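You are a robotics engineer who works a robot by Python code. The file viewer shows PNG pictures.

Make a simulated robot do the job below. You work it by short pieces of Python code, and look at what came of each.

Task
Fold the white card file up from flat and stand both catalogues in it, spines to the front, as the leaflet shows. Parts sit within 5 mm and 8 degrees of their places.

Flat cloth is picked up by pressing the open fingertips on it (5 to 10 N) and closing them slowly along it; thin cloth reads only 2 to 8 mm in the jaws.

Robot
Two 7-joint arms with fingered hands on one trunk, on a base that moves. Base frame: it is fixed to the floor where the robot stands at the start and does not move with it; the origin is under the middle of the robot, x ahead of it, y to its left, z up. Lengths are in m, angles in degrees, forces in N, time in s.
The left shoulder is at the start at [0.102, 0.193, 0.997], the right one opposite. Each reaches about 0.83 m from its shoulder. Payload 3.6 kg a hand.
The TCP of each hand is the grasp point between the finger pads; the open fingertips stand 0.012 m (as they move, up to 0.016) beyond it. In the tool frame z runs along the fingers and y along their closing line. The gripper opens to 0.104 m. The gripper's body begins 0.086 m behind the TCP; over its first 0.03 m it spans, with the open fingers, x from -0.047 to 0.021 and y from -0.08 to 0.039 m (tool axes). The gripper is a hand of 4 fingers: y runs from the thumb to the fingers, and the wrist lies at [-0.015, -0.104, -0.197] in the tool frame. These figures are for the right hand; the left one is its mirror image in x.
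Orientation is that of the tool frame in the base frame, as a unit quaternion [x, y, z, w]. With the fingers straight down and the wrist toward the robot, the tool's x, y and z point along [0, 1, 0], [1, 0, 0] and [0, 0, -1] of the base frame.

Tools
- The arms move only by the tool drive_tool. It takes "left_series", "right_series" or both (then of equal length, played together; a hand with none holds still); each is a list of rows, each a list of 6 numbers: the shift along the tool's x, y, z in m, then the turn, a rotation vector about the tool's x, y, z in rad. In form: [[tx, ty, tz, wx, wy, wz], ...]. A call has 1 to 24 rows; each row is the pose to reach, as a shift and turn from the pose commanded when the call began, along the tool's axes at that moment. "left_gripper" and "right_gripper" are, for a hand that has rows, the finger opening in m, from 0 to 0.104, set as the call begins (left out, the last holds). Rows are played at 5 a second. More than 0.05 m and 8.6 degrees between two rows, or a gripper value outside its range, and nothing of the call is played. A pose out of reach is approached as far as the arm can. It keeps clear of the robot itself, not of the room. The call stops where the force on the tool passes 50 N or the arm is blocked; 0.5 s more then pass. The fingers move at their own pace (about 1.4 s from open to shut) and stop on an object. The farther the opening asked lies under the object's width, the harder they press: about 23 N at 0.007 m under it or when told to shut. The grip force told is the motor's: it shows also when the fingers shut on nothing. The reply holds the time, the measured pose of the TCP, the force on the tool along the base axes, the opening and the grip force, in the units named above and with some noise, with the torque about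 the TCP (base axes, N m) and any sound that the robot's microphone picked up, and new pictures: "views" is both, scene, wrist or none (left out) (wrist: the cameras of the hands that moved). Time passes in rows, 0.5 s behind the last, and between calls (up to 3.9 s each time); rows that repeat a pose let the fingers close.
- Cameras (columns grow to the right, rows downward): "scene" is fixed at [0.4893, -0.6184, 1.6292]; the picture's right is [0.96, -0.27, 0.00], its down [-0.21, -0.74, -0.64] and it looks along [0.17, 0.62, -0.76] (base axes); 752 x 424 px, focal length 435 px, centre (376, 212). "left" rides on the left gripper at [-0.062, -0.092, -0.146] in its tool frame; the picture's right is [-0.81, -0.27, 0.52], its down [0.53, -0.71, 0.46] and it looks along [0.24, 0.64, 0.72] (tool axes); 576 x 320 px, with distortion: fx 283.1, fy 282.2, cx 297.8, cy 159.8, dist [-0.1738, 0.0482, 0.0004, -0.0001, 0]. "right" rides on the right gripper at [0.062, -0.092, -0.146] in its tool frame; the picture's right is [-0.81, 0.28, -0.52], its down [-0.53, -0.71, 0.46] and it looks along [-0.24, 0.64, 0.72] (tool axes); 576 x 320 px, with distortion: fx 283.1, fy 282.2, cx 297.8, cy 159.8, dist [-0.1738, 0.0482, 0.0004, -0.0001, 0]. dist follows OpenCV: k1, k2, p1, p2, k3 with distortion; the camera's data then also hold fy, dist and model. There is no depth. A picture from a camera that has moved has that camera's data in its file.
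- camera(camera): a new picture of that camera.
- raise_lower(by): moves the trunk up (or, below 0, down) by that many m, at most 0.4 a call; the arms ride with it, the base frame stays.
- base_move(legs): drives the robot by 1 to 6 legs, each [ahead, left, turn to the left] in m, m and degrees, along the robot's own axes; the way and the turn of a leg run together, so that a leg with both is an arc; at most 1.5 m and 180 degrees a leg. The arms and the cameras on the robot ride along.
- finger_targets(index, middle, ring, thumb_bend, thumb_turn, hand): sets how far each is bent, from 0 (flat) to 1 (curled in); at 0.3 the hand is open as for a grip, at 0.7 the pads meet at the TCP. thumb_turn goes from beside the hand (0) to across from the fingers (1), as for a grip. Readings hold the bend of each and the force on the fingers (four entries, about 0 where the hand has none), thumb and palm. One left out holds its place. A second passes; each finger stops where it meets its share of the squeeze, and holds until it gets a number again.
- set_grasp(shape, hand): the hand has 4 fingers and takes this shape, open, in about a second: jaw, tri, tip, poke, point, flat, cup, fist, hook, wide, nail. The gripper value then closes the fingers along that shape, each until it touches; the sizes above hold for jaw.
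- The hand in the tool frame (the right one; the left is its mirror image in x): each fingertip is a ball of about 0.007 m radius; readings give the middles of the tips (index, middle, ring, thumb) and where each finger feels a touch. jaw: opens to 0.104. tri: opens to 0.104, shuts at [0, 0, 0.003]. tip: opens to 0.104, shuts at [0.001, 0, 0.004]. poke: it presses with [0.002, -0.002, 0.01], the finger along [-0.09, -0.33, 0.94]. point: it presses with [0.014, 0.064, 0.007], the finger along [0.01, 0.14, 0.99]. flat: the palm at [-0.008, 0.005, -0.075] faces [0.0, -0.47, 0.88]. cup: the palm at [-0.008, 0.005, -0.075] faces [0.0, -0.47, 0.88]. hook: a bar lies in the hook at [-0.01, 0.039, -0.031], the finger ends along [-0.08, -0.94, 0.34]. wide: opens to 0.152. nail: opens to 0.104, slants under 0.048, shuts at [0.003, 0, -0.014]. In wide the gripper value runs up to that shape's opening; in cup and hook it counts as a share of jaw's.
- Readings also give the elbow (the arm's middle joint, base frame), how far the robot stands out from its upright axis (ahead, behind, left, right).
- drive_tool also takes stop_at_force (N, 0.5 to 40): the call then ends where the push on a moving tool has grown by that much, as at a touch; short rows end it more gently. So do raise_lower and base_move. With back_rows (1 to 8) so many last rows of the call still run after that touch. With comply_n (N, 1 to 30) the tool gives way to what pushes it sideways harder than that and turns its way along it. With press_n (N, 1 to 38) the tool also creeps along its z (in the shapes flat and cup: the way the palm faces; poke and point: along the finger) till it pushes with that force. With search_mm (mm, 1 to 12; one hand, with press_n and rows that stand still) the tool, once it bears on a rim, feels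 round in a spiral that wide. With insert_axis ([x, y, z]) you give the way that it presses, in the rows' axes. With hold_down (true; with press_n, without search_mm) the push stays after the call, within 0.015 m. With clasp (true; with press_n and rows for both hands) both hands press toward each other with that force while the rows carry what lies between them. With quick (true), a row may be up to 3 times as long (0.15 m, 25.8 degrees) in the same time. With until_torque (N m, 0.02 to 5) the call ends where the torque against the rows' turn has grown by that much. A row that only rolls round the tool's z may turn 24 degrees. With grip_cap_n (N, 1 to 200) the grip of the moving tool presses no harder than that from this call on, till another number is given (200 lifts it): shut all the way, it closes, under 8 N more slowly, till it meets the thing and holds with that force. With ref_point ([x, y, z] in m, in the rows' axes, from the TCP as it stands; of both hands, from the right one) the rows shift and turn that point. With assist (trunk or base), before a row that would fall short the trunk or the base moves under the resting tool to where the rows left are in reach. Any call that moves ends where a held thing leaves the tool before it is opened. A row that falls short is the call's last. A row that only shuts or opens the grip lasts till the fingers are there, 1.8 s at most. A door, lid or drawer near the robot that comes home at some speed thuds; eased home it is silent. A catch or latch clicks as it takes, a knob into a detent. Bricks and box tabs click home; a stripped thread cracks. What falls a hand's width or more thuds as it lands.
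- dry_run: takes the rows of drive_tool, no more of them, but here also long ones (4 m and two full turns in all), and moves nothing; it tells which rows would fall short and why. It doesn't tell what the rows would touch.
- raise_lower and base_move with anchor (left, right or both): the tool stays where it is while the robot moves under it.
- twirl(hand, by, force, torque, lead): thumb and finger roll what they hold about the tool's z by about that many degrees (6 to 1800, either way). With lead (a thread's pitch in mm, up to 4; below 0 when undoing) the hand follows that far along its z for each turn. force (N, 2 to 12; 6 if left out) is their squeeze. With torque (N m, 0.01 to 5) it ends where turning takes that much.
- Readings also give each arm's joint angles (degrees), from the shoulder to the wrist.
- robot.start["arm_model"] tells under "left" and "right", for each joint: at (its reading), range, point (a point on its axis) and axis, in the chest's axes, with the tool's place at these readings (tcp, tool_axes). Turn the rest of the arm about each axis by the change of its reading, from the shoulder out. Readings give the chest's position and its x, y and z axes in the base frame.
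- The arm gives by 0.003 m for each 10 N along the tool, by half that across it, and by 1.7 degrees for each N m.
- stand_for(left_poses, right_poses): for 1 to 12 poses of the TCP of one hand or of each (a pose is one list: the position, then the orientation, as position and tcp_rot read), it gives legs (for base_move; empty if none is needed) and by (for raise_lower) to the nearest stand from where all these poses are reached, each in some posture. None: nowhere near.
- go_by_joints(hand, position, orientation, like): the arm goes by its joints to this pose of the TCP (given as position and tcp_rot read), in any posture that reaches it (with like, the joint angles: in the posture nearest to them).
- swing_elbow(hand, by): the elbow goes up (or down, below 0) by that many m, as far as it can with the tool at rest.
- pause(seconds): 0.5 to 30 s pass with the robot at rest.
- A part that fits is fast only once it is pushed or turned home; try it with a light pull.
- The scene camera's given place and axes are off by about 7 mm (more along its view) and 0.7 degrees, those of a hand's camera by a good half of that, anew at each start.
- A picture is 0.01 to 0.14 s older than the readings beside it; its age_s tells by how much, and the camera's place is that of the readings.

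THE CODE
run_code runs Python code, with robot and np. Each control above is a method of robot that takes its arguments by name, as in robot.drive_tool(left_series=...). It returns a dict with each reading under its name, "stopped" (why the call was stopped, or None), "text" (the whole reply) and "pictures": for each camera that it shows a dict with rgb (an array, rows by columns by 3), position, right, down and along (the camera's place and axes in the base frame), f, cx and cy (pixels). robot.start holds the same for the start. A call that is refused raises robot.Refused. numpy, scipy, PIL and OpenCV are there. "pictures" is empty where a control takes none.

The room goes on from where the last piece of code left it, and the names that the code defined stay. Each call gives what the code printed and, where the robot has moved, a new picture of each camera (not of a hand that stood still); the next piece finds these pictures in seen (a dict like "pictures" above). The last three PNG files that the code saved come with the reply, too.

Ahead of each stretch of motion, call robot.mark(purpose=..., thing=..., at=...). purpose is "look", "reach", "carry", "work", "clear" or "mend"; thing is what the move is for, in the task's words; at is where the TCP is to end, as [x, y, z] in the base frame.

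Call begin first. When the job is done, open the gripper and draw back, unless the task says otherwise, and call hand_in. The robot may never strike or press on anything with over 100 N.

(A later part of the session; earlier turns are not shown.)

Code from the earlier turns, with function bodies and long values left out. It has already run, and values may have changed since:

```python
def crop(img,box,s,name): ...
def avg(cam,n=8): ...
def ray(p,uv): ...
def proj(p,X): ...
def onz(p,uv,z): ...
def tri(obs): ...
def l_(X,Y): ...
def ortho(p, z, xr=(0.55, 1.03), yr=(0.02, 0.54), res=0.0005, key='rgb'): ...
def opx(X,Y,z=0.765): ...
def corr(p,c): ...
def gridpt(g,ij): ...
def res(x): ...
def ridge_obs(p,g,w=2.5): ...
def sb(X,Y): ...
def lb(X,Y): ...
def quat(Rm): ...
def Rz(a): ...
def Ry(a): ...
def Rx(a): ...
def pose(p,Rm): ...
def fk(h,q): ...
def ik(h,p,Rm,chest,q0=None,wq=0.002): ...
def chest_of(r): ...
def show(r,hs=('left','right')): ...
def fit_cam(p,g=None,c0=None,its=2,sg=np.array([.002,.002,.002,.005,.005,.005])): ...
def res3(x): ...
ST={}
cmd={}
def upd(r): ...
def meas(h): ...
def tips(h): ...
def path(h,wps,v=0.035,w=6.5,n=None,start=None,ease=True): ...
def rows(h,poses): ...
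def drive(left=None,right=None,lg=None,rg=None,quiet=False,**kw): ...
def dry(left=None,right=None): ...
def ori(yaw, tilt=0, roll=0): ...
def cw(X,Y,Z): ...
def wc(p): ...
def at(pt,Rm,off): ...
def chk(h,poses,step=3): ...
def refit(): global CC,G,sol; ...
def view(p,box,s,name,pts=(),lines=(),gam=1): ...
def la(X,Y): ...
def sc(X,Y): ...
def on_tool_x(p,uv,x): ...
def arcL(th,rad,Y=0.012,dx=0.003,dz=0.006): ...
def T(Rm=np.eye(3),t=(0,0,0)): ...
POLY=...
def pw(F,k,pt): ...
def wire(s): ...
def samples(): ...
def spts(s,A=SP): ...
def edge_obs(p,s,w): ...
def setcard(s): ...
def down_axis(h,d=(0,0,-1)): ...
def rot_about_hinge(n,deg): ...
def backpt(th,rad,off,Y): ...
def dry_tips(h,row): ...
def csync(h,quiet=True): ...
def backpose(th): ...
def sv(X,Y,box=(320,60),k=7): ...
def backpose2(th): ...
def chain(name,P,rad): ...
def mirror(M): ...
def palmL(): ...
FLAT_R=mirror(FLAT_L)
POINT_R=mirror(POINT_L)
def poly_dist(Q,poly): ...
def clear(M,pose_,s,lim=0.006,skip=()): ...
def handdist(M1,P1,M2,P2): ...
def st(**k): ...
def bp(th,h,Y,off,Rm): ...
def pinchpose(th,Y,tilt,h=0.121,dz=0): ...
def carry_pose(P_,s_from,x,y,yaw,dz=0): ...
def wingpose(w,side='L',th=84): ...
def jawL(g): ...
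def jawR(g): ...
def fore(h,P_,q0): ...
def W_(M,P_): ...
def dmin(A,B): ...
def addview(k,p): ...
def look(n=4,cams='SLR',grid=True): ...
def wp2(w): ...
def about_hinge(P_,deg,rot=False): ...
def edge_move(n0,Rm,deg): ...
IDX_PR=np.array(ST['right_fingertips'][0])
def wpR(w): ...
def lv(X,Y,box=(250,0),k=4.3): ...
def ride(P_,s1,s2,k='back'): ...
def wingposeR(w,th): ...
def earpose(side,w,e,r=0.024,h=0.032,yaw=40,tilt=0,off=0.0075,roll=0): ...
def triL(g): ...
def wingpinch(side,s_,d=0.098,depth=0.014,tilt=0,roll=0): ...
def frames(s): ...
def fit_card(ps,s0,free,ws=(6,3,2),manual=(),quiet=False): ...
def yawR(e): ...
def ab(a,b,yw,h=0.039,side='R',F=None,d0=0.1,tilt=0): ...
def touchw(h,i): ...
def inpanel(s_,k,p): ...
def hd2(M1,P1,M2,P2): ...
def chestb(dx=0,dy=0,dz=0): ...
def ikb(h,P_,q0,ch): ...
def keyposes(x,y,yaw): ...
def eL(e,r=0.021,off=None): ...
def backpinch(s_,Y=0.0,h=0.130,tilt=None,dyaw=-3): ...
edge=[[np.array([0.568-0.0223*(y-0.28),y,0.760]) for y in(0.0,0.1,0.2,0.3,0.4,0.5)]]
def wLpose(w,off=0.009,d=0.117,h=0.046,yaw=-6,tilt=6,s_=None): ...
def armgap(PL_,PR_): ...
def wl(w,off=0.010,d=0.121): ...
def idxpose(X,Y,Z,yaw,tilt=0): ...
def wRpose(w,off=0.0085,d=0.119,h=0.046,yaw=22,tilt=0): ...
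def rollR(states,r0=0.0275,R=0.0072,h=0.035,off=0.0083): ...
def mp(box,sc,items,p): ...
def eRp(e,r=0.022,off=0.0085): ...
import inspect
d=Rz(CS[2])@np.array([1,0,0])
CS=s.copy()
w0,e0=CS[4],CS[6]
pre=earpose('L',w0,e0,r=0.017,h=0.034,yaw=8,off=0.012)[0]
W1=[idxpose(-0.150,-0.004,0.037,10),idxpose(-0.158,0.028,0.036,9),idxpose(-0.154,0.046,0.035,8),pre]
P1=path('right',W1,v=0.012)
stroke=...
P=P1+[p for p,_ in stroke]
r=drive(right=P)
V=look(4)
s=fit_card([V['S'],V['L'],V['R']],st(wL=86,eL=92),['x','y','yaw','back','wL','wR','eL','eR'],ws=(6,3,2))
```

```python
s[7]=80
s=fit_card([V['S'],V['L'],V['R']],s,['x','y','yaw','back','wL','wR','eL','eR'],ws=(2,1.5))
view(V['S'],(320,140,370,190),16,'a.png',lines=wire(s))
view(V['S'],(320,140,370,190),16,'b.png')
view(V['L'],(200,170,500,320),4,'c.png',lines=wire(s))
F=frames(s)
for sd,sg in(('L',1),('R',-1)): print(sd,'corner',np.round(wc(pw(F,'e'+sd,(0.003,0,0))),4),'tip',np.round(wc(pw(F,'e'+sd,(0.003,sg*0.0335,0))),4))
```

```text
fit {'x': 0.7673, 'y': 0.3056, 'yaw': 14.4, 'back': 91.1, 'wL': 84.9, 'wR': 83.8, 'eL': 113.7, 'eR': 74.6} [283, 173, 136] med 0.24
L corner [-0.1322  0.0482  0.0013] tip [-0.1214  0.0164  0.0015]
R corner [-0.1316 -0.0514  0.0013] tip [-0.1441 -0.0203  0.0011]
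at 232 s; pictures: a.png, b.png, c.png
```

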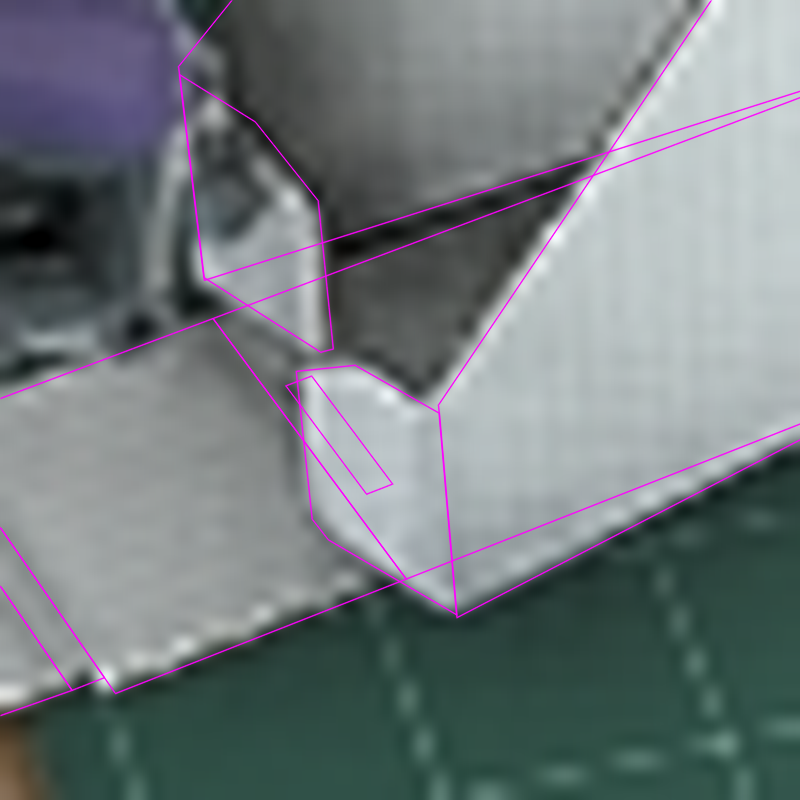

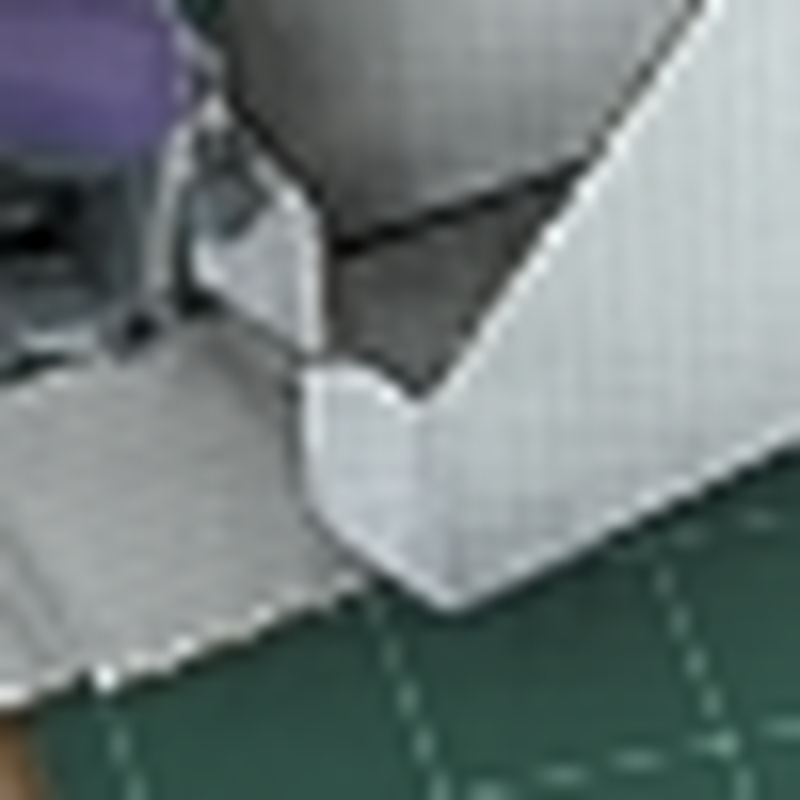

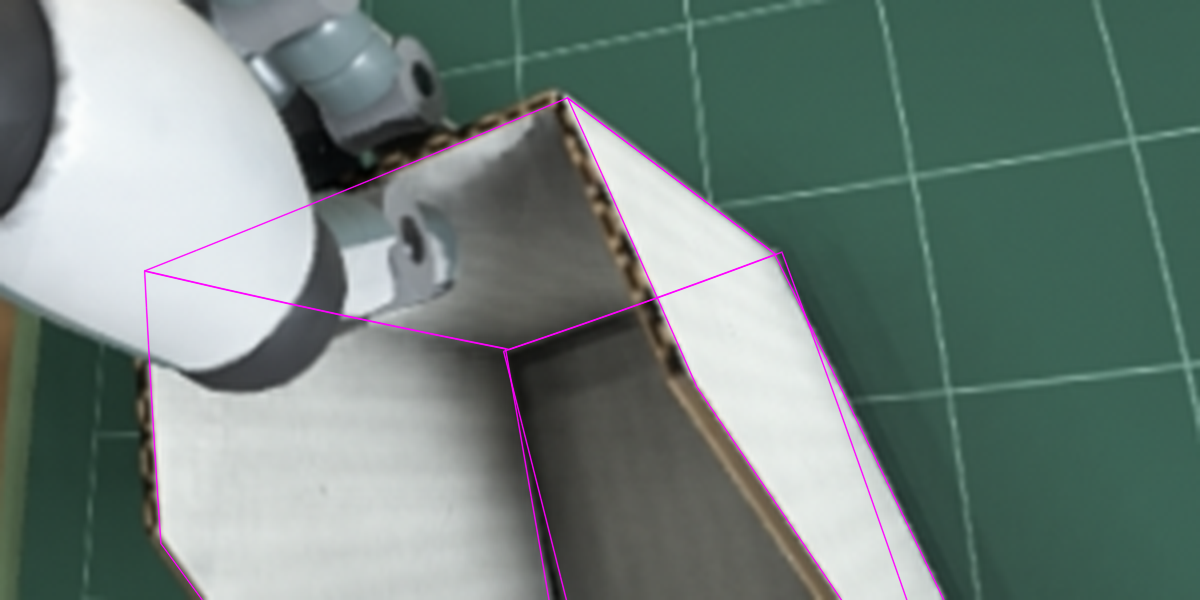

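```python
CS=s.copy(); setcard(CS)
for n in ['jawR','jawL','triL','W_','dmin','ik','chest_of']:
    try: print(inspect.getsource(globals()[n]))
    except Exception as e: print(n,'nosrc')
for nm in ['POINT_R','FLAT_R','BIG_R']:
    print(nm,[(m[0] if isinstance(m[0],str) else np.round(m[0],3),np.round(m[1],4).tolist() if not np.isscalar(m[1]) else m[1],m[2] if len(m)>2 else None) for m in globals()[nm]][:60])
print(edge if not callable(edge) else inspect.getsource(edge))
print([ (j['range']) for j in robot.start['arm_model']['right']['joints']] if 'joints' in robot.start['arm_model']['right'] else robot.start['arm_model']['right'])
```

```text
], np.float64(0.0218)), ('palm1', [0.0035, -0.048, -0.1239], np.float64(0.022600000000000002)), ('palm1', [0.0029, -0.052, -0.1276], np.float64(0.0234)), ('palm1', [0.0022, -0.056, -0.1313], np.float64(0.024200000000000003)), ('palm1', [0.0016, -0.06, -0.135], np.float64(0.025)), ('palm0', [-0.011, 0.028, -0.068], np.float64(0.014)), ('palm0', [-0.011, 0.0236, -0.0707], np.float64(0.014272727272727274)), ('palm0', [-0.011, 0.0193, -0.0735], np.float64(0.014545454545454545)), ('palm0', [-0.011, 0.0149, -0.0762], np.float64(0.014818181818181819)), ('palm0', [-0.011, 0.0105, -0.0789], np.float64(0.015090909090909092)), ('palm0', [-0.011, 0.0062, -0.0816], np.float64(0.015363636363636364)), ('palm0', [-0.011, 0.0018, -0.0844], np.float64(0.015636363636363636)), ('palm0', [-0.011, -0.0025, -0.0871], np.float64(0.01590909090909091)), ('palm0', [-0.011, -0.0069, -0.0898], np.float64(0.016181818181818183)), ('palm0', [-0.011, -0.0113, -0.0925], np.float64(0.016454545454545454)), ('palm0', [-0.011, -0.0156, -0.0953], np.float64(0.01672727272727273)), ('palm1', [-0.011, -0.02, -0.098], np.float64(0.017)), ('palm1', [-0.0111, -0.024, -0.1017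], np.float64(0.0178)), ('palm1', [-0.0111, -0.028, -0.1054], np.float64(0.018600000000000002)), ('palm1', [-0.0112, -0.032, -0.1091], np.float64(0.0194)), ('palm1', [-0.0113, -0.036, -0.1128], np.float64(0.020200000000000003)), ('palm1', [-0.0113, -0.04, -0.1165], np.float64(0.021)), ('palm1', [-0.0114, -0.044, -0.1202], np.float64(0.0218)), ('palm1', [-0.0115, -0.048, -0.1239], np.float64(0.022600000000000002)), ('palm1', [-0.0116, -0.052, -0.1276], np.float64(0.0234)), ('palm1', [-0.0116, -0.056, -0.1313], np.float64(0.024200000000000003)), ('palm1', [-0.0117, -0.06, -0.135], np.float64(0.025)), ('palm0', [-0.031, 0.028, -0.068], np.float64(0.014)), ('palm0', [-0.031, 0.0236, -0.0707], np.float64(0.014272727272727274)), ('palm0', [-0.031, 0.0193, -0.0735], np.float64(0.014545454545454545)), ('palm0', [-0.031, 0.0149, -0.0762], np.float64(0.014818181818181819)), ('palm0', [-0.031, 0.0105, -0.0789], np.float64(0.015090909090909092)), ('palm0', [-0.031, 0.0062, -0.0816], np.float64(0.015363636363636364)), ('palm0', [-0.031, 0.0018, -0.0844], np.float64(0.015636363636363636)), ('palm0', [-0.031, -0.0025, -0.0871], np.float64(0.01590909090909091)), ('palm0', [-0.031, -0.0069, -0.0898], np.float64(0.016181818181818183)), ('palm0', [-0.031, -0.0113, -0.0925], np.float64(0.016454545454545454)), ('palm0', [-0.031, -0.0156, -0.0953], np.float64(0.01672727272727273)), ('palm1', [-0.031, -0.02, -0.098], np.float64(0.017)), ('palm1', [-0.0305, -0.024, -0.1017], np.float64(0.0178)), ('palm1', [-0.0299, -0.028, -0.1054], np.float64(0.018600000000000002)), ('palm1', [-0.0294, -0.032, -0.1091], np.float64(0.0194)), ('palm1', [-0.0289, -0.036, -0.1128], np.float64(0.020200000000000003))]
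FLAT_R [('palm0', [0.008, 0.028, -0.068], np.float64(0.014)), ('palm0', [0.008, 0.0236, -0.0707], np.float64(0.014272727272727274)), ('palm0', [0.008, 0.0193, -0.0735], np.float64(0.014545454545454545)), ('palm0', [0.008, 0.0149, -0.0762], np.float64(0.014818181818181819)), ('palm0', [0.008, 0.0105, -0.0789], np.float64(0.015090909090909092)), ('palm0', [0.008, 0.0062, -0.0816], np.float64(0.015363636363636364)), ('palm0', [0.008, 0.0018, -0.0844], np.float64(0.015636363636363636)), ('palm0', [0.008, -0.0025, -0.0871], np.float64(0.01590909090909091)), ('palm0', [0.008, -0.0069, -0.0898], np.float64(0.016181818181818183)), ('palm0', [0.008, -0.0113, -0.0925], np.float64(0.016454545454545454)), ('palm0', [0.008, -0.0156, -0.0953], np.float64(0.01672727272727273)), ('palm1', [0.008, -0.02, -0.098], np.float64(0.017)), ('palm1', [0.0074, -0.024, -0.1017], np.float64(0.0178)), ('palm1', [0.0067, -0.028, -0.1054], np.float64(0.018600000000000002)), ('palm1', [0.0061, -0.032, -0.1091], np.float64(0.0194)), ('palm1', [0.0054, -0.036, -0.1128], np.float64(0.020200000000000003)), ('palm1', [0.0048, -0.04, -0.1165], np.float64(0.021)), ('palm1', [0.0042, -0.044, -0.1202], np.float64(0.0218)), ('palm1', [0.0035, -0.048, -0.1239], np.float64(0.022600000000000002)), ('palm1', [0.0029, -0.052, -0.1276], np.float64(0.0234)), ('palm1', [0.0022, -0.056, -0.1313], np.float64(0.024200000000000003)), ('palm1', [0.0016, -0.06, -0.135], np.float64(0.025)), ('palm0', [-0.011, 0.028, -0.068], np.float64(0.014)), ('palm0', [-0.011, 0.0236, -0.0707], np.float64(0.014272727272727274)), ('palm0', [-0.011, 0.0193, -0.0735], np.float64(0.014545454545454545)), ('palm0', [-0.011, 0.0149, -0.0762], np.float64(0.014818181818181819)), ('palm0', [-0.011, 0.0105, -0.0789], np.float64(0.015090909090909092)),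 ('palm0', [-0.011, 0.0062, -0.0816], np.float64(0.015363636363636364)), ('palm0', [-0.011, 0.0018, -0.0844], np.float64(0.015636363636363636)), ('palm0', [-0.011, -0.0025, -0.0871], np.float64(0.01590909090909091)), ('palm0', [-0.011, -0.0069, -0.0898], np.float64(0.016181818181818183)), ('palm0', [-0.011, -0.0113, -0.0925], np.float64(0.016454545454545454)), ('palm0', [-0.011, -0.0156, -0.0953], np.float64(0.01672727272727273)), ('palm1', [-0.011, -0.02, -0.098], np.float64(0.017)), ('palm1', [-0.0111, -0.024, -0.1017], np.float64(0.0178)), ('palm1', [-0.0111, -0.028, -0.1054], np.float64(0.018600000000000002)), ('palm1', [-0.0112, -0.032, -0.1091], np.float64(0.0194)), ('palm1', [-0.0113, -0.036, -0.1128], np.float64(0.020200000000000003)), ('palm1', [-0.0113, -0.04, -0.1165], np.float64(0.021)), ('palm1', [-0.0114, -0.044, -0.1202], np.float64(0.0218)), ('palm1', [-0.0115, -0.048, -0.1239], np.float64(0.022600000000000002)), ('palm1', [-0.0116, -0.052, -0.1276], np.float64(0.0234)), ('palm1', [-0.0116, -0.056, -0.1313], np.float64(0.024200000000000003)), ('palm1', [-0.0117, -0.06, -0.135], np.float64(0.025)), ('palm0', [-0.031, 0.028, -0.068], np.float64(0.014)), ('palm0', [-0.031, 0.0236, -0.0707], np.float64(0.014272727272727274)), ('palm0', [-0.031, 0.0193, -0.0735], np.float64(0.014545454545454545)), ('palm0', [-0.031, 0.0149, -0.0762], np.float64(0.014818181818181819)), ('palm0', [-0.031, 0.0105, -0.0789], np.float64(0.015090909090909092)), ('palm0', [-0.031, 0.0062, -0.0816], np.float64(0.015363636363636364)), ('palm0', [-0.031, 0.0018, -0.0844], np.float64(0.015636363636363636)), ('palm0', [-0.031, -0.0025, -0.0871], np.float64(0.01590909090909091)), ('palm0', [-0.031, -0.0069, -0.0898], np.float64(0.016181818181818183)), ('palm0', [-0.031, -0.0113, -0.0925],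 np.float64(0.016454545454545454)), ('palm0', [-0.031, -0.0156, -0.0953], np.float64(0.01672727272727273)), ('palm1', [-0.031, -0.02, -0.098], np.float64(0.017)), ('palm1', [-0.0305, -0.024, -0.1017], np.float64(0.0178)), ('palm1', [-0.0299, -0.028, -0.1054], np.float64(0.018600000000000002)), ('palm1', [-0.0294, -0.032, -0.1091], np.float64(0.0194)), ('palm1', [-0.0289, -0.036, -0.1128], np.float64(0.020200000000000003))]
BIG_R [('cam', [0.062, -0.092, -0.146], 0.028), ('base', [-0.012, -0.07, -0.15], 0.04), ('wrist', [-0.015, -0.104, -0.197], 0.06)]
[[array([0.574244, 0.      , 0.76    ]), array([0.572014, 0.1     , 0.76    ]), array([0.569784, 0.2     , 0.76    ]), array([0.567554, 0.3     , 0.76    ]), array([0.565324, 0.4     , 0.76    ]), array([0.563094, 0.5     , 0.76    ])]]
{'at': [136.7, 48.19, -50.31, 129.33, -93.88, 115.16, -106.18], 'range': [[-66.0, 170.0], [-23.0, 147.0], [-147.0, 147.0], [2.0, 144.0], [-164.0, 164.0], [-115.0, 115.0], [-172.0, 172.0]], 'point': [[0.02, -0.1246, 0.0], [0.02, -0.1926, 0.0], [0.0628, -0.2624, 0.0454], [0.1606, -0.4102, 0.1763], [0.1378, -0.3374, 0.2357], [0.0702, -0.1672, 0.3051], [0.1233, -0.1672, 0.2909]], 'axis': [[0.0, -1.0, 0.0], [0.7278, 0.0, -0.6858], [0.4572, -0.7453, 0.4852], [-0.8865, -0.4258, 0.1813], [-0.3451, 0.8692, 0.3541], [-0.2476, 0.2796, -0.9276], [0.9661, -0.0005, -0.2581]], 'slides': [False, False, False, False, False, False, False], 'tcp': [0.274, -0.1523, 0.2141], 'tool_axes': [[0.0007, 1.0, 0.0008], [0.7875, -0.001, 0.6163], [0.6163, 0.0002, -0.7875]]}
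at 232 s; pictures: none, as the robot has not moved
```

```python
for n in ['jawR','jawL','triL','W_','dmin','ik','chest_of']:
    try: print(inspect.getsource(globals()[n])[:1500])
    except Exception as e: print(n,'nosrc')
def ends(M):
    out={}
    for m in M: out.setdefault(m[0],[]).append(m)
    for k,v in out.items():
        if not k.startswith('palm'): print(k,np.round(v[0][1],4),np.round(v[-1][1],4),round(float(v[0][2]),4))
ends(FLAT_R); print(); ends(jawR(0.104))
```

```text
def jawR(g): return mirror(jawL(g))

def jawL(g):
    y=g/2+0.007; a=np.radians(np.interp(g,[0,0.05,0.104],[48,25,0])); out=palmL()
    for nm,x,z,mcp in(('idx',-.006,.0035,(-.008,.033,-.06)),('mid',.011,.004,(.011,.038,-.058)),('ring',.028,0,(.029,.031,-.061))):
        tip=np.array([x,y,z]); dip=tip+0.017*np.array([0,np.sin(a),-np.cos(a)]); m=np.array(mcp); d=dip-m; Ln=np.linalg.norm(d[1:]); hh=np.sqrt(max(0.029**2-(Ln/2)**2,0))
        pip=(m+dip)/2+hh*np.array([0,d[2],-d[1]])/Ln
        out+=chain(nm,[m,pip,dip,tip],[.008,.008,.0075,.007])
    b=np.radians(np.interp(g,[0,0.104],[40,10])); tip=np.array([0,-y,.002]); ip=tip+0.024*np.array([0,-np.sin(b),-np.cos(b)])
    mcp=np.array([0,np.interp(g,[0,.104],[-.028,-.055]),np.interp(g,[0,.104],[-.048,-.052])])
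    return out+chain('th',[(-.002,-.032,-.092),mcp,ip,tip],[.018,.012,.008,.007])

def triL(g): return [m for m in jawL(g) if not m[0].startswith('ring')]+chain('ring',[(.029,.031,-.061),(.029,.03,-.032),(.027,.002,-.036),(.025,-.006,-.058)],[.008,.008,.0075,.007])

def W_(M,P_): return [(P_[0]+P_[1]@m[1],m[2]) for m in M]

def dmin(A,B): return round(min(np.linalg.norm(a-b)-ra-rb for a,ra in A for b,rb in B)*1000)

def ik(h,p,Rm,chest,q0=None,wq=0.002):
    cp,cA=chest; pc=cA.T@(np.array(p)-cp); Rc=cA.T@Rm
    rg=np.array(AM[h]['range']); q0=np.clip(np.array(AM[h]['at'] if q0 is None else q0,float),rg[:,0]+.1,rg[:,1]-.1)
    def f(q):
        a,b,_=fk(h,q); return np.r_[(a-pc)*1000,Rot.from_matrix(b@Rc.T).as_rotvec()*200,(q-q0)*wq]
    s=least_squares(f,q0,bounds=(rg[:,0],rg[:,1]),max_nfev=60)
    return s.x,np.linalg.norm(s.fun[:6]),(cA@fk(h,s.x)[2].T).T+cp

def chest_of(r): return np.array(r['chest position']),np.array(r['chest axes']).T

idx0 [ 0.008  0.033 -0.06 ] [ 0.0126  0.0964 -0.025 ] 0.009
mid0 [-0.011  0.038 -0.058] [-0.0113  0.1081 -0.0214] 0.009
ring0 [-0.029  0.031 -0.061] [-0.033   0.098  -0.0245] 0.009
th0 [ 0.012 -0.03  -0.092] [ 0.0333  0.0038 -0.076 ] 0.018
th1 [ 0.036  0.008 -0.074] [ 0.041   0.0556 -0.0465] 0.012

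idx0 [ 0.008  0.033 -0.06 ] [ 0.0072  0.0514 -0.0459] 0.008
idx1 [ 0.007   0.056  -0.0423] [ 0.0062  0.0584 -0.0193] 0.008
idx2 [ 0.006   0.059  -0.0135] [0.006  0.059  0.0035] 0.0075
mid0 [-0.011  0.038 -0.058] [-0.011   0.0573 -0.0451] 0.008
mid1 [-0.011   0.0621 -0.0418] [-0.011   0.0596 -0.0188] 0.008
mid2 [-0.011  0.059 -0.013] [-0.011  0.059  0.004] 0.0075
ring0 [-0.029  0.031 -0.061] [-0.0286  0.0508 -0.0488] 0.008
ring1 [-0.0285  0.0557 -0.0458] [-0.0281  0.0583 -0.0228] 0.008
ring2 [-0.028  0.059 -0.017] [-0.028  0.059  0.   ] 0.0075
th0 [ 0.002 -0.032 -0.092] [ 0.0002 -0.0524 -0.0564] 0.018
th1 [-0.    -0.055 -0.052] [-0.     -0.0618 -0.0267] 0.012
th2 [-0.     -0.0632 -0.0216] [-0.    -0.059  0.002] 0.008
at 232 s; pictures: none, as the robot has not moved
```

```python
def wideR(tp=None):
    tp=np.array(tp if tp is not None else [[.009,.083,-.012],[-.011,.087,-.012],[-.030,.084,-.015],[0,-.085,-.013]])
    out=mirror(palmL()); y=tp[1][1]; a=np.radians(np.interp(y,[.007,.032,.059,.087,.108],[48,25,0,-32,-62]))
    for nm,tip,mcp in zip(('idx','mid','ring'),tp[:3],((.008,.033,-.06),(-.011,.038,-.058),(-.029,.031,-.061))):
        dip=tip+0.017*np.array([0,np.sin(a),-np.cos(a)]); m=np.array(mcp); d=dip-m; Ln=np.linalg.norm(d[1:]); hh=np.sqrt(max(0.0275**2-(Ln/2)**2,0))
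        pip=(m+dip)/2+hh*np.array([0,d[2],-d[1]])/Ln
        out+=chain(nm,[m,pip,dip,tip],[.008,.008,.0075,.007])
    tip=tp[3]; y=-tip[1]; b=np.radians(np.interp(y,[.007,.059,.085],[40,10,-15])); ip=tip+0.024*np.array([0,-np.sin(b),-np.cos(b)])
    mcp=np.array([0,np.interp(y,[.007,.059,.085],[-.028,-.055,-.066]),np.interp(y,[.007,.059,.085],[-.048,-.052,-.06])])
    return out+chain('th',[(.002,-.032,-.092),mcp,ip,tip],[.018,.012,.008,.007])
WIDE=wideR(); WM=np.array([-.011,.087,-.012])
def mpose(X,Y,Z,yaw,tilt,off=None): return at(cw(X,Y,Z),ori(CS[2]+yaw,tilt),WM if off is None else off)
for yaw in (0,10,20,30):
  for tilt in (-15,-8,0):
    p=mpose(-0.262,0.0,-0.022,yaw,tilt); q,e,pp=ik('right',*p,chest_of(ST),ST['right_joint angles'])
    print(yaw,tilt,np.round(p[0],3),np.round(q),round(e,1),np.round(pp[3],2),np.round(pp[5],2))
```

```text
0 -15 [0.432 0.231 0.708] [ 119.   -2. -147.  134. -164.   98.  -33.] 25.0 [0.49 0.09 1.07] [0.29 0.21 0.89]
0 -8 [0.429 0.23  0.719] [ 124.    2. -147.  137. -164.   89.  -34.] 11.3 [0.49 0.07 1.09] [0.31 0.2  0.91]
0 0 [0.427 0.229 0.73 ] [ 116.   21. -133.  139. -164.   85.  -57.] 0.0 [ 0.47 -0.03  1.06] [0.33 0.19 0.93]
10 -15 [0.435 0.217 0.708] [  10.   27.  -23.  135. -164.   52. -172.] 38.0 [ 0.09 -0.06  0.84] [0.33 0.1  0.87]
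10 -8 [0.432 0.216 0.719] [ 128.    5. -147.  138. -164.   81.  -44.] 32.3 [0.49 0.05 1.12] [0.33 0.19 0.92]
10 0 [0.43  0.215 0.73 ] [ 119.   28. -133.  139. -164.   74.  -71.] 10.7 [ 0.46 -0.06  1.07] [0.35 0.17 0.94]
20 -15 [0.441 0.204 0.708] [  14.   34.  -27.  134. -164.   49. -172.] 13.9 [ 0.12 -0.09  0.85] [0.34 0.09 0.87]
20 -8 [0.438 0.202 0.719] [  18.   30.  -28.  137. -164.   64. -172.] 9.7 [ 0.13 -0.08  0.84] [0.35 0.11 0.9 ]
20 0 [0.436 0.2   0.73 ] [  46.   45.  -55.  139. -164.   74. -144.] 2.3 [ 0.25 -0.13  0.88] [0.36 0.13 0.93]
30 -15 [0.448 0.192 0.708] [  27.   49.  -41.  133. -164.   41. -162.] 0.0 [ 0.18 -0.16  0.89] [0.35 0.07 0.87]
30 -8 [0.445 0.189 0.719] [  47.   55.  -60.  136. -164.   50. -147.] 0.0 [ 0.24 -0.17  0.92] [0.36 0.09 0.9 ]
30 0 [0.444 0.187 0.73 ] [  78.   56.  -88.  137. -158.   57. -133.] 0.0 [ 0.32 -0.18  0.97] [0.38 0.1  0.93]
at 232 s; pictures: none, as the robot has not moved
```

```python
FM=np.array([-0.0113,0.1081,-0.0214])
for yaw in (0,10,20):
  for tilt in (5,10,15,20):
    p=mpose(-0.268,0.0,-0.020,yaw,tilt,FM); q,e,pp=ik('right',*p,chest_of(ST),ST['right_joint angles'])
    print(yaw,tilt,np.round(p[0],3),np.round(q),round(e,1),np.round(pp[3],2),np.round(pp[5],2))
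print()
for yaw in (0,10):
  for tilt in (0,5,10,15):
    p=mpose(-0.1425,0.0,0.09,yaw,tilt,FM); q,e,pp=ik('right',*p,chest_of(ST),ST['right_joint angles'])
    print(yaw,tilt,np.round(p[0],3),np.round(q),round(e,1),np.round(pp[3],2),np.round(pp[5],2),armgap(meas('left'),p))
print()
for Z in (0.095,0.06,0.028):
 for yaw in (0,6,12):
  for tilt in (-12,-6,0):
    p=(cw(-0.131,0.009,Z),ori(CS[2]+yaw,tilt)); q,e,pp=ik('right',*p,chest_of(ST),ST['right_joint angles'])
    print(Z,yaw,tilt,np.round(q),round(e,1),np.round(pp[3],2),np.round(pp[5],2),armgap(meas('left'),p),hd2(jawR(0.06),p,triL(0.003),meas('left')))
```

```text
0 5 [0.399 0.223 0.733] [  98.   33. -115.  142. -164.   91.  -77.] 0.0 [ 0.42 -0.08  0.99] [0.32 0.19 0.94]
0 10 [0.398 0.223 0.742] [  75.   37.  -87.  141. -161.   98. -100.] 0.0 [ 0.36 -0.09  0.92] [0.34 0.19 0.95]
0 15 [0.398 0.223 0.752] [  79.   35.  -85.  140. -151.   99. -100.] 0.0 [ 0.37 -0.09  0.92] [0.35 0.2  0.97]
0 20 [0.399 0.223 0.761] [  83.   34.  -83.  138. -141.  100. -100.] 0.0 [ 0.39 -0.08  0.94] [0.37 0.2  0.98]
10 5 [0.403 0.204 0.733] [ 114.   33. -131.  143. -164.   76.  -75.] 2.2 [ 0.44 -0.09  1.05] [0.33 0.16 0.94]
10 10 [0.403 0.204 0.742] [  78.   44.  -88.  143. -158.   88. -110.] 0.0 [ 0.35 -0.13  0.94] [0.35 0.16 0.95]
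10 15 [0.403 0.204 0.752] [  81.   42.  -86.  141. -148.   91. -111.] 0.0 [ 0.37 -0.12  0.95] [0.36 0.17 0.97]
10 20 [0.404 0.204 0.761] [  84.   40.  -84.  139. -139.   93. -111.] 0.0 [ 0.38 -0.11  0.95] [0.38 0.18 0.98]
20 5 [0.411 0.186 0.733] [  77.   53.  -90.  142. -162.   72. -120.] 0.0 [ 0.33 -0.16  0.96] [0.35 0.12 0.94]
20 10 [0.41  0.186 0.742] [  81.   50.  -88.  142. -153.   77. -122.] 0.0 [ 0.34 -0.15  0.96] [0.36 0.13 0.95]
20 15 [0.411 0.186 0.752] [  84.   48.  -86.  141. -144.   82. -123.] 0.0 [ 0.36 -0.14  0.97] [0.38 0.15 0.97]
20 20 [0.411 0.187 0.761] [  87.   45.  -84.  138. -136.   86. -124.] 0.0 [ 0.37 -0.13  0.97] [0.39 0.16 0.98]

0 0 [0.522 0.254 0.833] [  93.   31.  -78.  132. -148.   95. -105.] 0.0 [ 0.42 -0.07  0.98] [0.42 0.21 1.03] 92
0 5 [0.52  0.254 0.843] [  97.   31.  -78.  129. -139.   95. -104.] 0.0 [ 0.44 -0.07  1.  ] [0.44 0.22 1.05] 75
0 10 [0.52  0.254 0.852] [ 102.   30.  -79.  126. -130.   95. -105.] 0.0 [ 0.45 -0.06  1.02] [0.46 0.22 1.06] 59
0 15 [0.52  0.254 0.862] [ 104.   29.  -77.  122. -123.   96. -107.] 0.0 [ 0.45 -0.06  1.03] [0.48 0.23 1.08] 44
10 0 [0.526 0.236 0.833] [  92.   39.  -77.  133. -144.   84. -117.] 0.0 [ 0.41 -0.11  0.99] [0.44 0.18 1.03] 109
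10 5 [0.525 0.235 0.843] [  96.   37.  -76.  130. -136.   87. -118.] 0.0 [ 0.42 -0.1   1.  ] [0.45 0.19 1.05] 92
10 10 [0.524 0.235 0.852] [ 100.   35.  -75.  127. -128.   89. -119.] 0.0 [ 0.43 -0.09  1.01] [0.47 0.19 1.06] 76
10 15 [0.524 0.235 0.862] [ 105.   34.  -77.  123. -120.   90. -119.] 0.0 [ 0.44 -0.08  1.03] [0.49 0.2  1.08] 60

0.095 0 -12 [  98.   27.  -78.  114. -155.   80. -110.] 0.0 [ 0.44 -0.05  1.  ] [0.5  0.23 1.03] 27 (42, 'mid1', 'th1')
0.095 0 -6 [  97.   25.  -74.  111. -148.   83. -116.] 0.0 [ 0.45 -0.04  0.99] [0.52 0.24 1.04] 10 (38, 'mid1', 'th2')
0.095 0 0 [  98.   23.  -71.  106. -142.   86. -120.] 0.0 [ 0.45 -0.03  0.99] [0.54 0.24 1.06] -7 (35, 'mid1', 'th2')
0.095 6 -12 [  96.   29.  -75.  115. -153.   75. -118.] 0.0 [ 0.44 -0.06  0.99] [0.51 0.22 1.03] 35 (41, 'mid1', 'th1')
0.095 6 -6 [  97.   27.  -73.  111. -146.   79. -122.] 0.0 [ 0.44 -0.05  0.99] [0.53 0.22 1.04] 18 (38, 'mid1', 'th2')
0.095 6 0 [  97.   24.  -70.  106. -140.   82. -127.] 0.0 [ 0.45 -0.03  0.99] [0.55 0.23 1.06] 1 (35, 'mid1', 'th2')
0.095 12 -12 [  95.   31.  -74.  114. -150.   70. -124.] 0.0 [ 0.43 -0.07  0.99] [0.52 0.2  1.03] 44 (41, 'ring1', 'th1')
0.095 12 -6 [  98.   29.  -74.  110. -142.   73. -128.] 0.0 [ 0.44 -0.06  1.  ] [0.53 0.21 1.04] 27 (37, 'ring1', 'th1')
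0.095 12 0 [  99.   26.  -71.  106. -136.   77. -132.] 0.0 [ 0.45 -0.04  1.  ] [0.55 0.22 1.06] 7 (33, 'ring1', 'th2')
0.06 0 -12 [  99.   28.  -85.  112. -158.   76. -106.] 0.0 [ 0.44 -0.05  1.  ] [0.5  0.23 1.  ] 42 (54, 'mid1', 'th2')
0.06 0 -6 [  94.   25.  -77.  109. -152.   79. -115.] 0.0 [ 0.44 -0.04  0.98] [0.52 0.24 1.01] 24 (53, 'mid1', 'th2')
0.06 0 0 [  95.   23.  -74.  105. -145.   82. -119.] 0.0 [ 0.45 -0.03  0.98] [0.54 0.24 1.02] 9 (53, 'mid1', 'th2')
0.06 6 -12 [  92.   29.  -77.  112. -158.   72. -117.] 0.0 [ 0.43 -0.06  0.97] [0.51 0.22 1.  ] 50 (53, 'mid1', 'th2')
0.06 6 -6 [  94.   27.  -76.  109. -150.   75. -121.] 0.0 [ 0.44 -0.05  0.98] [0.53 0.22 1.01] 32 (52, 'ring1', 'th2')
0.06 6 0 [  95.   25.  -74.  105. -143.   78. -125.] 0.0 [ 0.44 -0.04  0.98] [0.55 0.23 1.02] 14 (51, 'ring1', 'th2')
0.06 12 -12 [  92.   31.  -77.  112. -154.   66. -124.] 0.0 [ 0.42 -0.07  0.97] [0.52 0.2  1.  ] 58 (52, 'ring1', 'th2')
0.06 12 -6 [  95.   29.  -76.  108. -146.   69. -127.] 0.0 [ 0.43 -0.06  0.98] [0.53 0.21 1.01] 39 (50, 'ring1', 'th2')
0.06 12 0 [  97.   26.  -75.  104. -139.   73. -131.] 0.0 [ 0.44 -0.04  0.99] [0.55 0.22 1.02] 18 (49, 'ring1', 'th2')
0.028 0 -12 [ 103.   27.  -96.  110. -160.   70.  -97.] 0.0 [ 0.45 -0.05  1.01] [0.5  0.23 0.96] 57 (72, 'mid1', 'th2')
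0.028 0 -6 [  91.   25.  -78.  106. -156.   76. -114.] 0.0 [ 0.43 -0.04  0.96] [0.52 0.24 0.98] 39 (72, 'mid1', 'th2')
0.028 0 0 [  93.   23.  -77.  102. -148.   78. -118.] 0.0 [ 0.44 -0.03  0.97] [0.54 0.24 0.99] 22 (72, 'palm0', 'th2')
0.028 6 -12 [  92.   29.  -82.  110. -161.   68. -114.] 0.0 [ 0.42 -0.06  0.97] [0.51 0.22 0.96] 65 (72, 'mid1', 'th2')
0.028 6 -6 [  91.   27.  -78.  106. -153.   71. -120.] 0.0 [ 0.43 -0.05  0.97] [0.53 0.22 0.98] 46 (71, 'ring1', 'th2')
0.028 6 0 [  93.   25.  -77.  102. -145.   74. -124.] 0.0 [ 0.44 -0.04  0.97] [0.55 0.23 0.99] 29 (70, 'palm0', 'th2')
0.028 12 -12 [  89.   31.  -79.  109. -158.   62. -122.] 0.0 [ 0.42 -0.07  0.96] [0.52 0.2  0.96] 72 (70, 'ring1', 'th2')
0.028 12 -6 [  92.   29.  -78.  106. -149.   66. -126.] 0.0 [ 0.43 -0.06  0.97] [0.53 0.21 0.98] 54 (69, 'ring1', 'th2')
0.028 12 0 [  94.   26.  -77.  102. -142.   69. -131.] 0.0 [ 0.44 -0.04  0.98] [0.55 0.22 0.99] 34 (68, 'palm0', 'th2')
at 232 s; pictures: none, as the robot has not moved
```

```python
csync('right',quiet=False)
PRE=mpose(-0.270,0.0,-0.021,12,16,FM)
print('idx at PRE',np.round(wc(PRE[0]+PRE[1]@IDX_PR),3))
W=[idxpose(-0.152,0.027,0.034,8,0),idxpose(-0.21,0.018,0.034,10,7),idxpose(-0.285,0.008,0.018,12,14),PRE]
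P=path('right',W,v=0.028)
print(len(P))
for p in P: print(np.round(wc(p[0]+p[1]@IDX_PR),3),clear(POINT_R,p,CS,lim=0.015))
chk('right',P,2); dry(right=P)
print(clear(FLAT_R,PRE,CS,lim=0.03))
```

```text
right cmd-meas mm [ 0.2 -0.4 -0.1] deg [-0.18  0.25 -0.14]
idx at PRE [-0.323  0.015 -0.03 ]
9
[-0.154  0.027  0.034] {}
[-0.176  0.024  0.034] {}
[-0.2    0.02   0.035] {}
[-0.227  0.015  0.032] {}
[-0.256  0.009  0.026] {}
[-0.281  0.008  0.019] {'mat-idx2': 11.6}
[-0.299  0.01   0.008] {'mat-idx2': 0.6}
[-0.313  0.013 -0.01 ] {'mat-idx2': -18.1}
[-0.323  0.015 -0.03 ] {'mat-idx2': -37.1}
right 0 [0.558 0.255 0.799] [  90.   33.  -78.  122. -148.   80. -118.] 0.0 elb [ 0.41 -0.08  0.97] wr [0.47 0.2  1.  ]
right 2 [0.517 0.236 0.806] [  91.   37.  -77.  129. -142.   85. -118.] 0.0 elb [ 0.41 -0.1   0.98] wr [0.45 0.19 1.01]
right 4 [0.467 0.211 0.803] [  89.   41.  -78.  137. -138.   89. -117.] 0.0 elb [ 0.39 -0.12  0.98] wr [0.42 0.17 1.02]
right 6 [0.426 0.201 0.789] [  87.   43.  -81.  141. -139.   91. -114.] 0.0 elb [ 0.38 -0.12  0.97] wr [0.39 0.16 1.01]
right 8 [0.402 0.2   0.753] [  82.   43.  -85.  141. -146.   89. -113.] 0.0 elb [ 0.37 -0.12  0.95] wr [0.37 0.17 0.97]
every row is in reach
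right fingertips at the last pose, as now bent (base frame): [[0.451, 0.24, 0.735], [0.415, 0.195, 0.809], [0.421, 0.181, 0.815], [0.428, 0.231, 0.769]]
{'mat-mid0': -28.0, 'mid0-inner': 19.6, 'ring0-inner': 20.2, 'idx0-inner': 28.3}
at 232 s; pictures: scene
```

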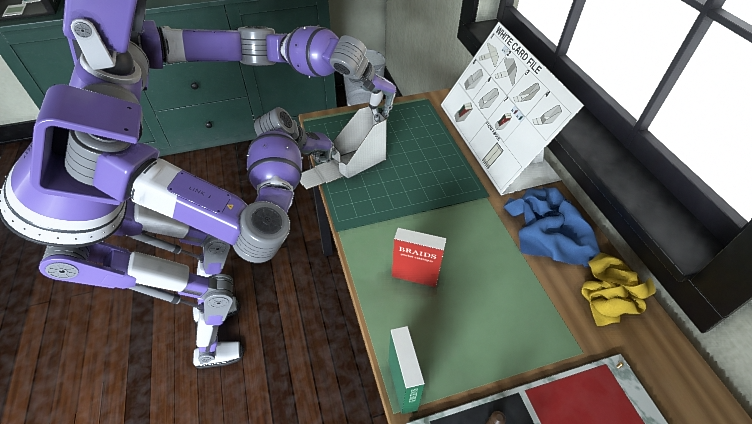

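```python
PRE=mpose(-0.266,0.0,-0.021,12,16,FM); W[-1]=PRE
P=path('right',W,v=0.028)
robot.mark(purpose='reach',thing='card file: under the end of the front flap',at=[float(x) for x in PRE[0]])
r=drive(right=P)
r=upd(robot.set_grasp(shape='flat',hand='right')); show(r)
print(ST['right_fingertips']); print(np.round([wc(t) for t in tips('right')],4))
V=look(4)
s=fit_card([V['S'],V['L'],V['R']],st(eL=80,wL=84),['x','y','yaw','back','wL','wR','eL','eR','front'],ws=(4,3,2))
view(V['R'],(100,0,460,240),3,'c.png',lines=wire(s),pts=tips('right')[:3])
view(V['S'],(280,90,400,210),8,'a.png',lines=wire(s))
```

```text
t 234.7 stopped None []
right [0.4048, 0.1992, 0.749] F [-0.3, -0.3, -0.5] gap 0.0 grip 0.0 ff [0.0, 0.0, 0.0, 0.1, 0.1, 0.0] q [81.6, 42.9, -85.7, 140.5, -146.5, 88.8, -113.6] elb [0.3666, -0.1222, 0.9497]
  err mm [-1.5 -1.6 -3.7] deg 0.2
["right joints allow a turn about the tool's z of: [30.0, -50.0]", 'stops so far: 1, the hardest at 50 N']
t 235.6 stopped None []
left [0.7638, 0.3041, 0.893] F [4.0, 3.4, 12.3] gap 0.0 grip 23.1 ff [14.8, 12.9, 0.0, 0.1, 22.7, 0.1] q [107.8, 11.3, -66.4, 67.9, 38.5, -93.1, 69.9] elb [0.4812, 0.4903, 1.0444]
right [0.405, 0.1994, 0.7492] F [-0.2, 1.0, -0.5] gap 0.096 grip 0.1 ff [0.0, 0.1, 0.1, 0.1, 0.0, 0.1] q [81.6, 42.9, -85.7, 140.5, -146.5, 88.7, -113.6] elb [0.3666, -0.1222, 0.9497]
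[[0.0105, 0.0912, -0.0206], [-0.0112, 0.103, -0.0168], [-0.032, 0.0927, -0.0197], [0.0419, 0.0565, -0.0473]]
[[-0.2883  0.0171 -0.0206]
 [-0.2736 -0.002  -0.0275]
 [-0.2782 -0.0242 -0.0218]
 [-0.3203  0.0423  0.0147]]
fit {'x': 0.7657, 'y': 0.3047, 'yaw': 14.2, 'back': 90.7, 'wL': 82.9, 'wR': 83.8, 'eL': 77.0, 'eR': 83.1, 'front': 0.9} [351, 172, 82] med 0.15
at 236 s; pictures: scene, right, c.png, a.png
```

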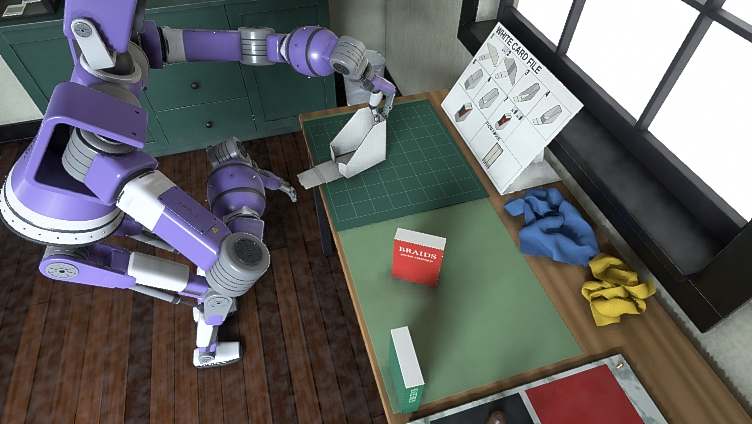

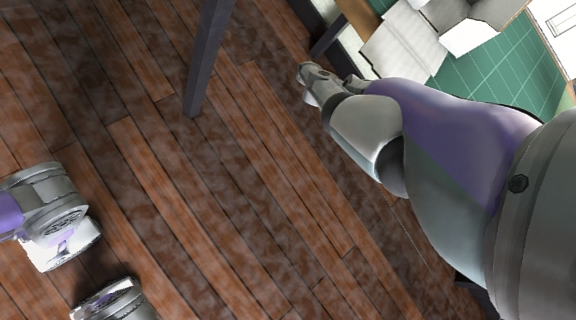

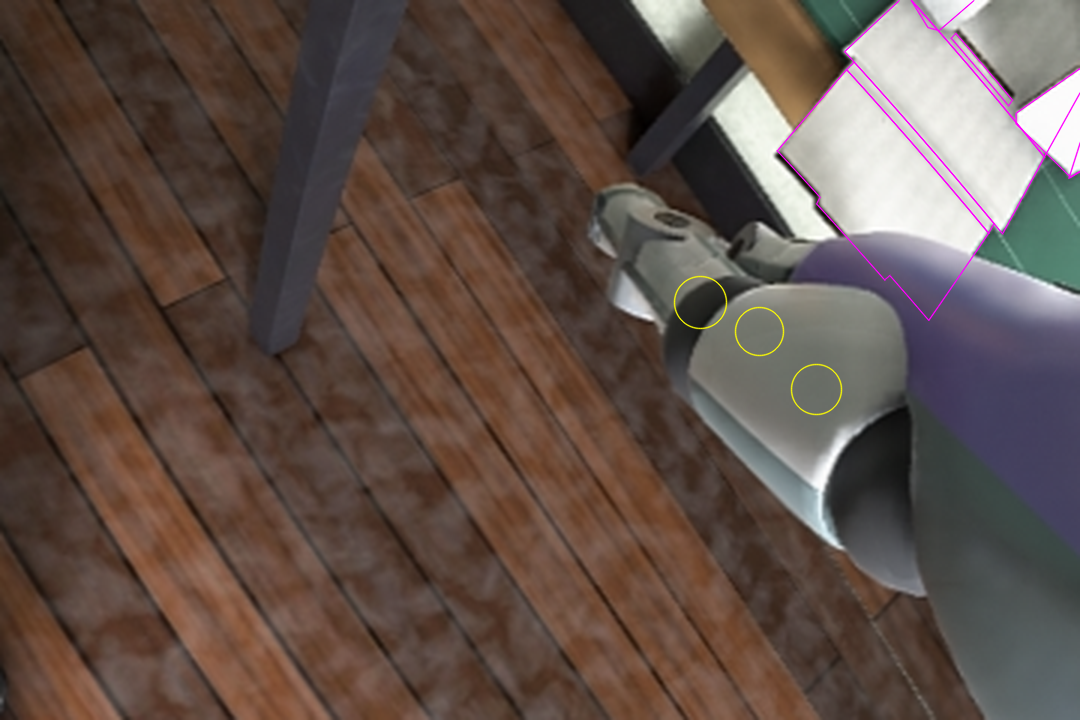

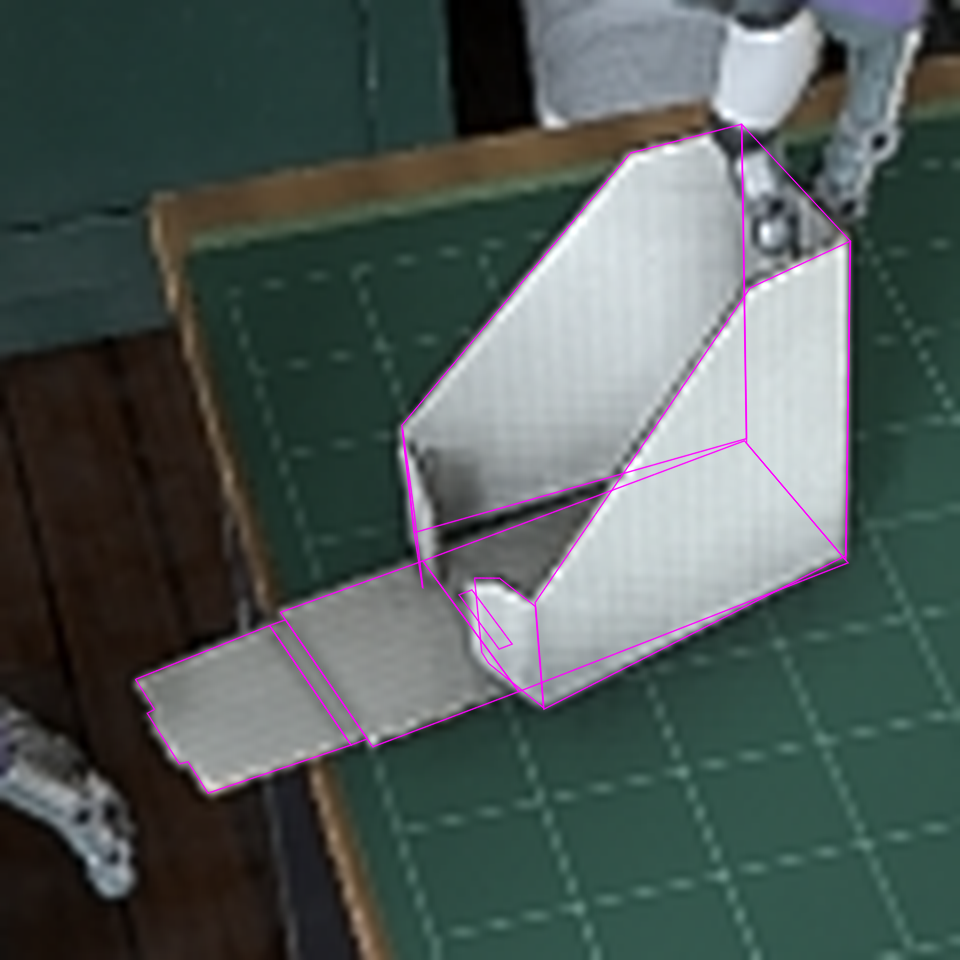

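```python
CS=s.copy(); setcard(CS)
csync('left',quiet=False)
dY=Rz(CS[2])@np.array([0,1,0]); dX=Rz(CS[2])@np.array([1,0,0])
PLh=(cmd['left'][0]+0.0005*dY,cmd['left'][1])
robot.mark(purpose='work',thing='card file: hold the back',at=[float(x) for x in meas('left')[0]])
r=drive(left=[PLh,PLh],press_n=3.5,insert_axis=down_axis('left',-dX),hold_down=True); show(r,['right'])
F_=np.array(r['left_ft_force']); print('along',F_@dX,'lat',F_@dY)
print(ST['right_fingertips']); csync('right',quiet=False)
V=look(4)
s=fit_card([V['S'],V['L'],V['R']],CS,['x','y','yaw','back','wL','wR','eL','eR','front'],ws=(3,2))
CS=s.copy(); setcard(CS)
def flatR(tp):
    out=mirror(palmL())
    for nm,tip,mcp in zip(('idx','mid','ring'),tp[:3],((.008,.033,-.06),(-.011,.038,-.058),(-.029,.031,-.061))):
        out+=chain(nm,[mcp,tip],[.009,.007])
    return out+[m for m in FLAT_R if m[0].startswith('th')]
FL=flatR(np.array(ST['right_fingertips'])); FM=np.array(ST['right_fingertips'][1])
from scipy.optimize import brentq
def flap_pose(th,rho,yaw,tilt,Y=0.002,pen=0.0):
    t=st(front=th); F=frames(t)
    def mk(o): return at(pw(F,'front',(-rho,Y,-o)),ori(CS[2]+yaw,tilt),FM)
    def g(o):
        p,Rm=mk(o); Wp=p+np.array([m[1] for m in FL])@Rm.T; rad=np.array([m[2] for m in FL])
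        return min((poly_dist((Wp-F[k][:3,3])@F[k][:3,:3],POLY[k])-rad-0.001).min() for k in('inner','front'))+pen
    o=0.045
    while g(o)>0 and o>0.004: o-=0.0005
    return mk(o),o,t
for th in (0,5,10,15,20,25,30,35,40,50,60,70,80,90):
    p,o,t=flap_pose(th,np.interp(th,[0,15,40,90],[0.100,0.096,0.090,0.088]),np.interp(th,[0,90],[12,8]),np.interp(th,[0,30,90],[16,12,-2]))
    print(th,round(o,4),np.round(wc(p[0]+p[1]@FM),4),clear(FL,p,t,lim=0.004),armgap(meas('left'),p))
```

```text
left cmd-meas mm [-2.5 -1.7 -7.8] deg [-0.04  0.71 -0.08]
t 236.7 stopped None []
left [0.7644, 0.3045, 0.8935] F [3.9, 0.9, 13.3] gap 0.0 grip 23.1 ff [14.5, 12.8, 0.0, 0.0, 22.4, 0.1] q [107.7, 11.4, -66.3, 68.1, 38.6, -93.1, 69.9] elb [0.4812, 0.4903, 1.0444]
  err mm [3.2 1.6 8.3] deg 0.7
["left joints allow a turn about the tool's z of: [100.0, -40.0]", 'stops so far: 1, the hardest at 50 N']
t 236.7 stopped None []
right [0.4049, 0.1993, 0.7492] F [-0.3, 0.1, 0.9] gap 0.0 grip 0.0 ff [0.1, 0.0, 0.0, 0.0, 0.1, 0.0] q [81.6, 42.9, -85.7, 140.5, -146.5, 88.7, -113.6] elb [0.3666, -0.1222, 0.9497]
along 4.001596675013387 lat -0.0849944146506454
[[0.0122, 0.0968, -0.0253], [-0.0101, 0.1058, -0.019], [-0.0335, 0.0969, -0.0227], [0.0395, 0.0562, -0.0467]]
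right cmd-meas mm [1.2 2.2 2.7] deg [ 0.02  0.02 -0.12]
fit {'x': 0.7655, 'y': 0.3046, 'yaw': 14.2, 'back': 90.8, 'wL': 82.9, 'wR': 83.8, 'eL': 76.8, 'eR': 79.3, 'front': 0.8} [354, 171, 80] med 0.16
0 0.032 [-0.2344  0.002  -0.0312] {'mat-mid0': -38.2, 'mid0-inner': -0.3, 'ring0-inner': 0.3, 'idx0-inner': 3.6} 151
5 0.0285 [-0.2352  0.002  -0.019 ] {'mat-mid0': -26.0, 'ring0-inner': -0.2, 'mid0-inner': 0.0, 'idx0-inner': 3.5} 150
10 0.0255 [-0.2347  0.002  -0.0074] {'mat-mid0': -14.4, 'mid0-inner': -0.1, 'ring0-inner': 0.0, 'idx0-inner': 3.7} 149
15 0.0225 [-0.233   0.002   0.0039] {'mat-mid0': -3.1, 'ring0-inner': -0.3, 'mid0-inner': -0.3, 'idx0-inner': 3.8} 147
20 0.02 [-0.2303  0.002   0.0144] {'ring0-inner': -0.4, 'mid0-inner': 0.0, 'idx0-inner': 3.9} 144
25 0.0175 [-0.2266  0.002   0.0245] {'ring0-inner': -0.4, 'mid0-inner': 0.3, 'idx0-inner': 3.8} 142
30 0.015 [-0.2219  0.002   0.034 ] {'ring0-inner': -0.4, 'mid0-inner': 0.5, 'idx0-inner': 3.5} 138
35 0.0125 [-0.2163  0.002   0.0429] {'ring0-inner': -0.2, 'mid0-inner': 1.0, 'idx0-inner': 3.5} 136
40 0.0095 [-0.2095  0.002   0.0514] {'ring0-inner': -0.4, 'mid0-inner': 0.8, 'idx0-inner': 3.0} 133
50 0.0075 [-0.1977  0.002   0.0646] {'mid0-inner': -0.5, 'ring0-inner': -0.3, 'idx0-inner': 3.8} 130
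60 0.008 [-0.1859  0.002   0.0741] {'mid0-inner': -0.0, 'ring0-inner': 1.8} 126
70 0.008 [-0.1723  0.002   0.0815] {'mid0-inner': -0.0, 'ring0-inner': 3.3} 122
80 0.008 [-0.1576  0.002   0.0865] {'mid0-inner': -0.0} 116
90 0.008 [-0.1424  0.002   0.0888] {'mid0-inner': -0.0} 111
at 237 s; pictures: scene, right
```

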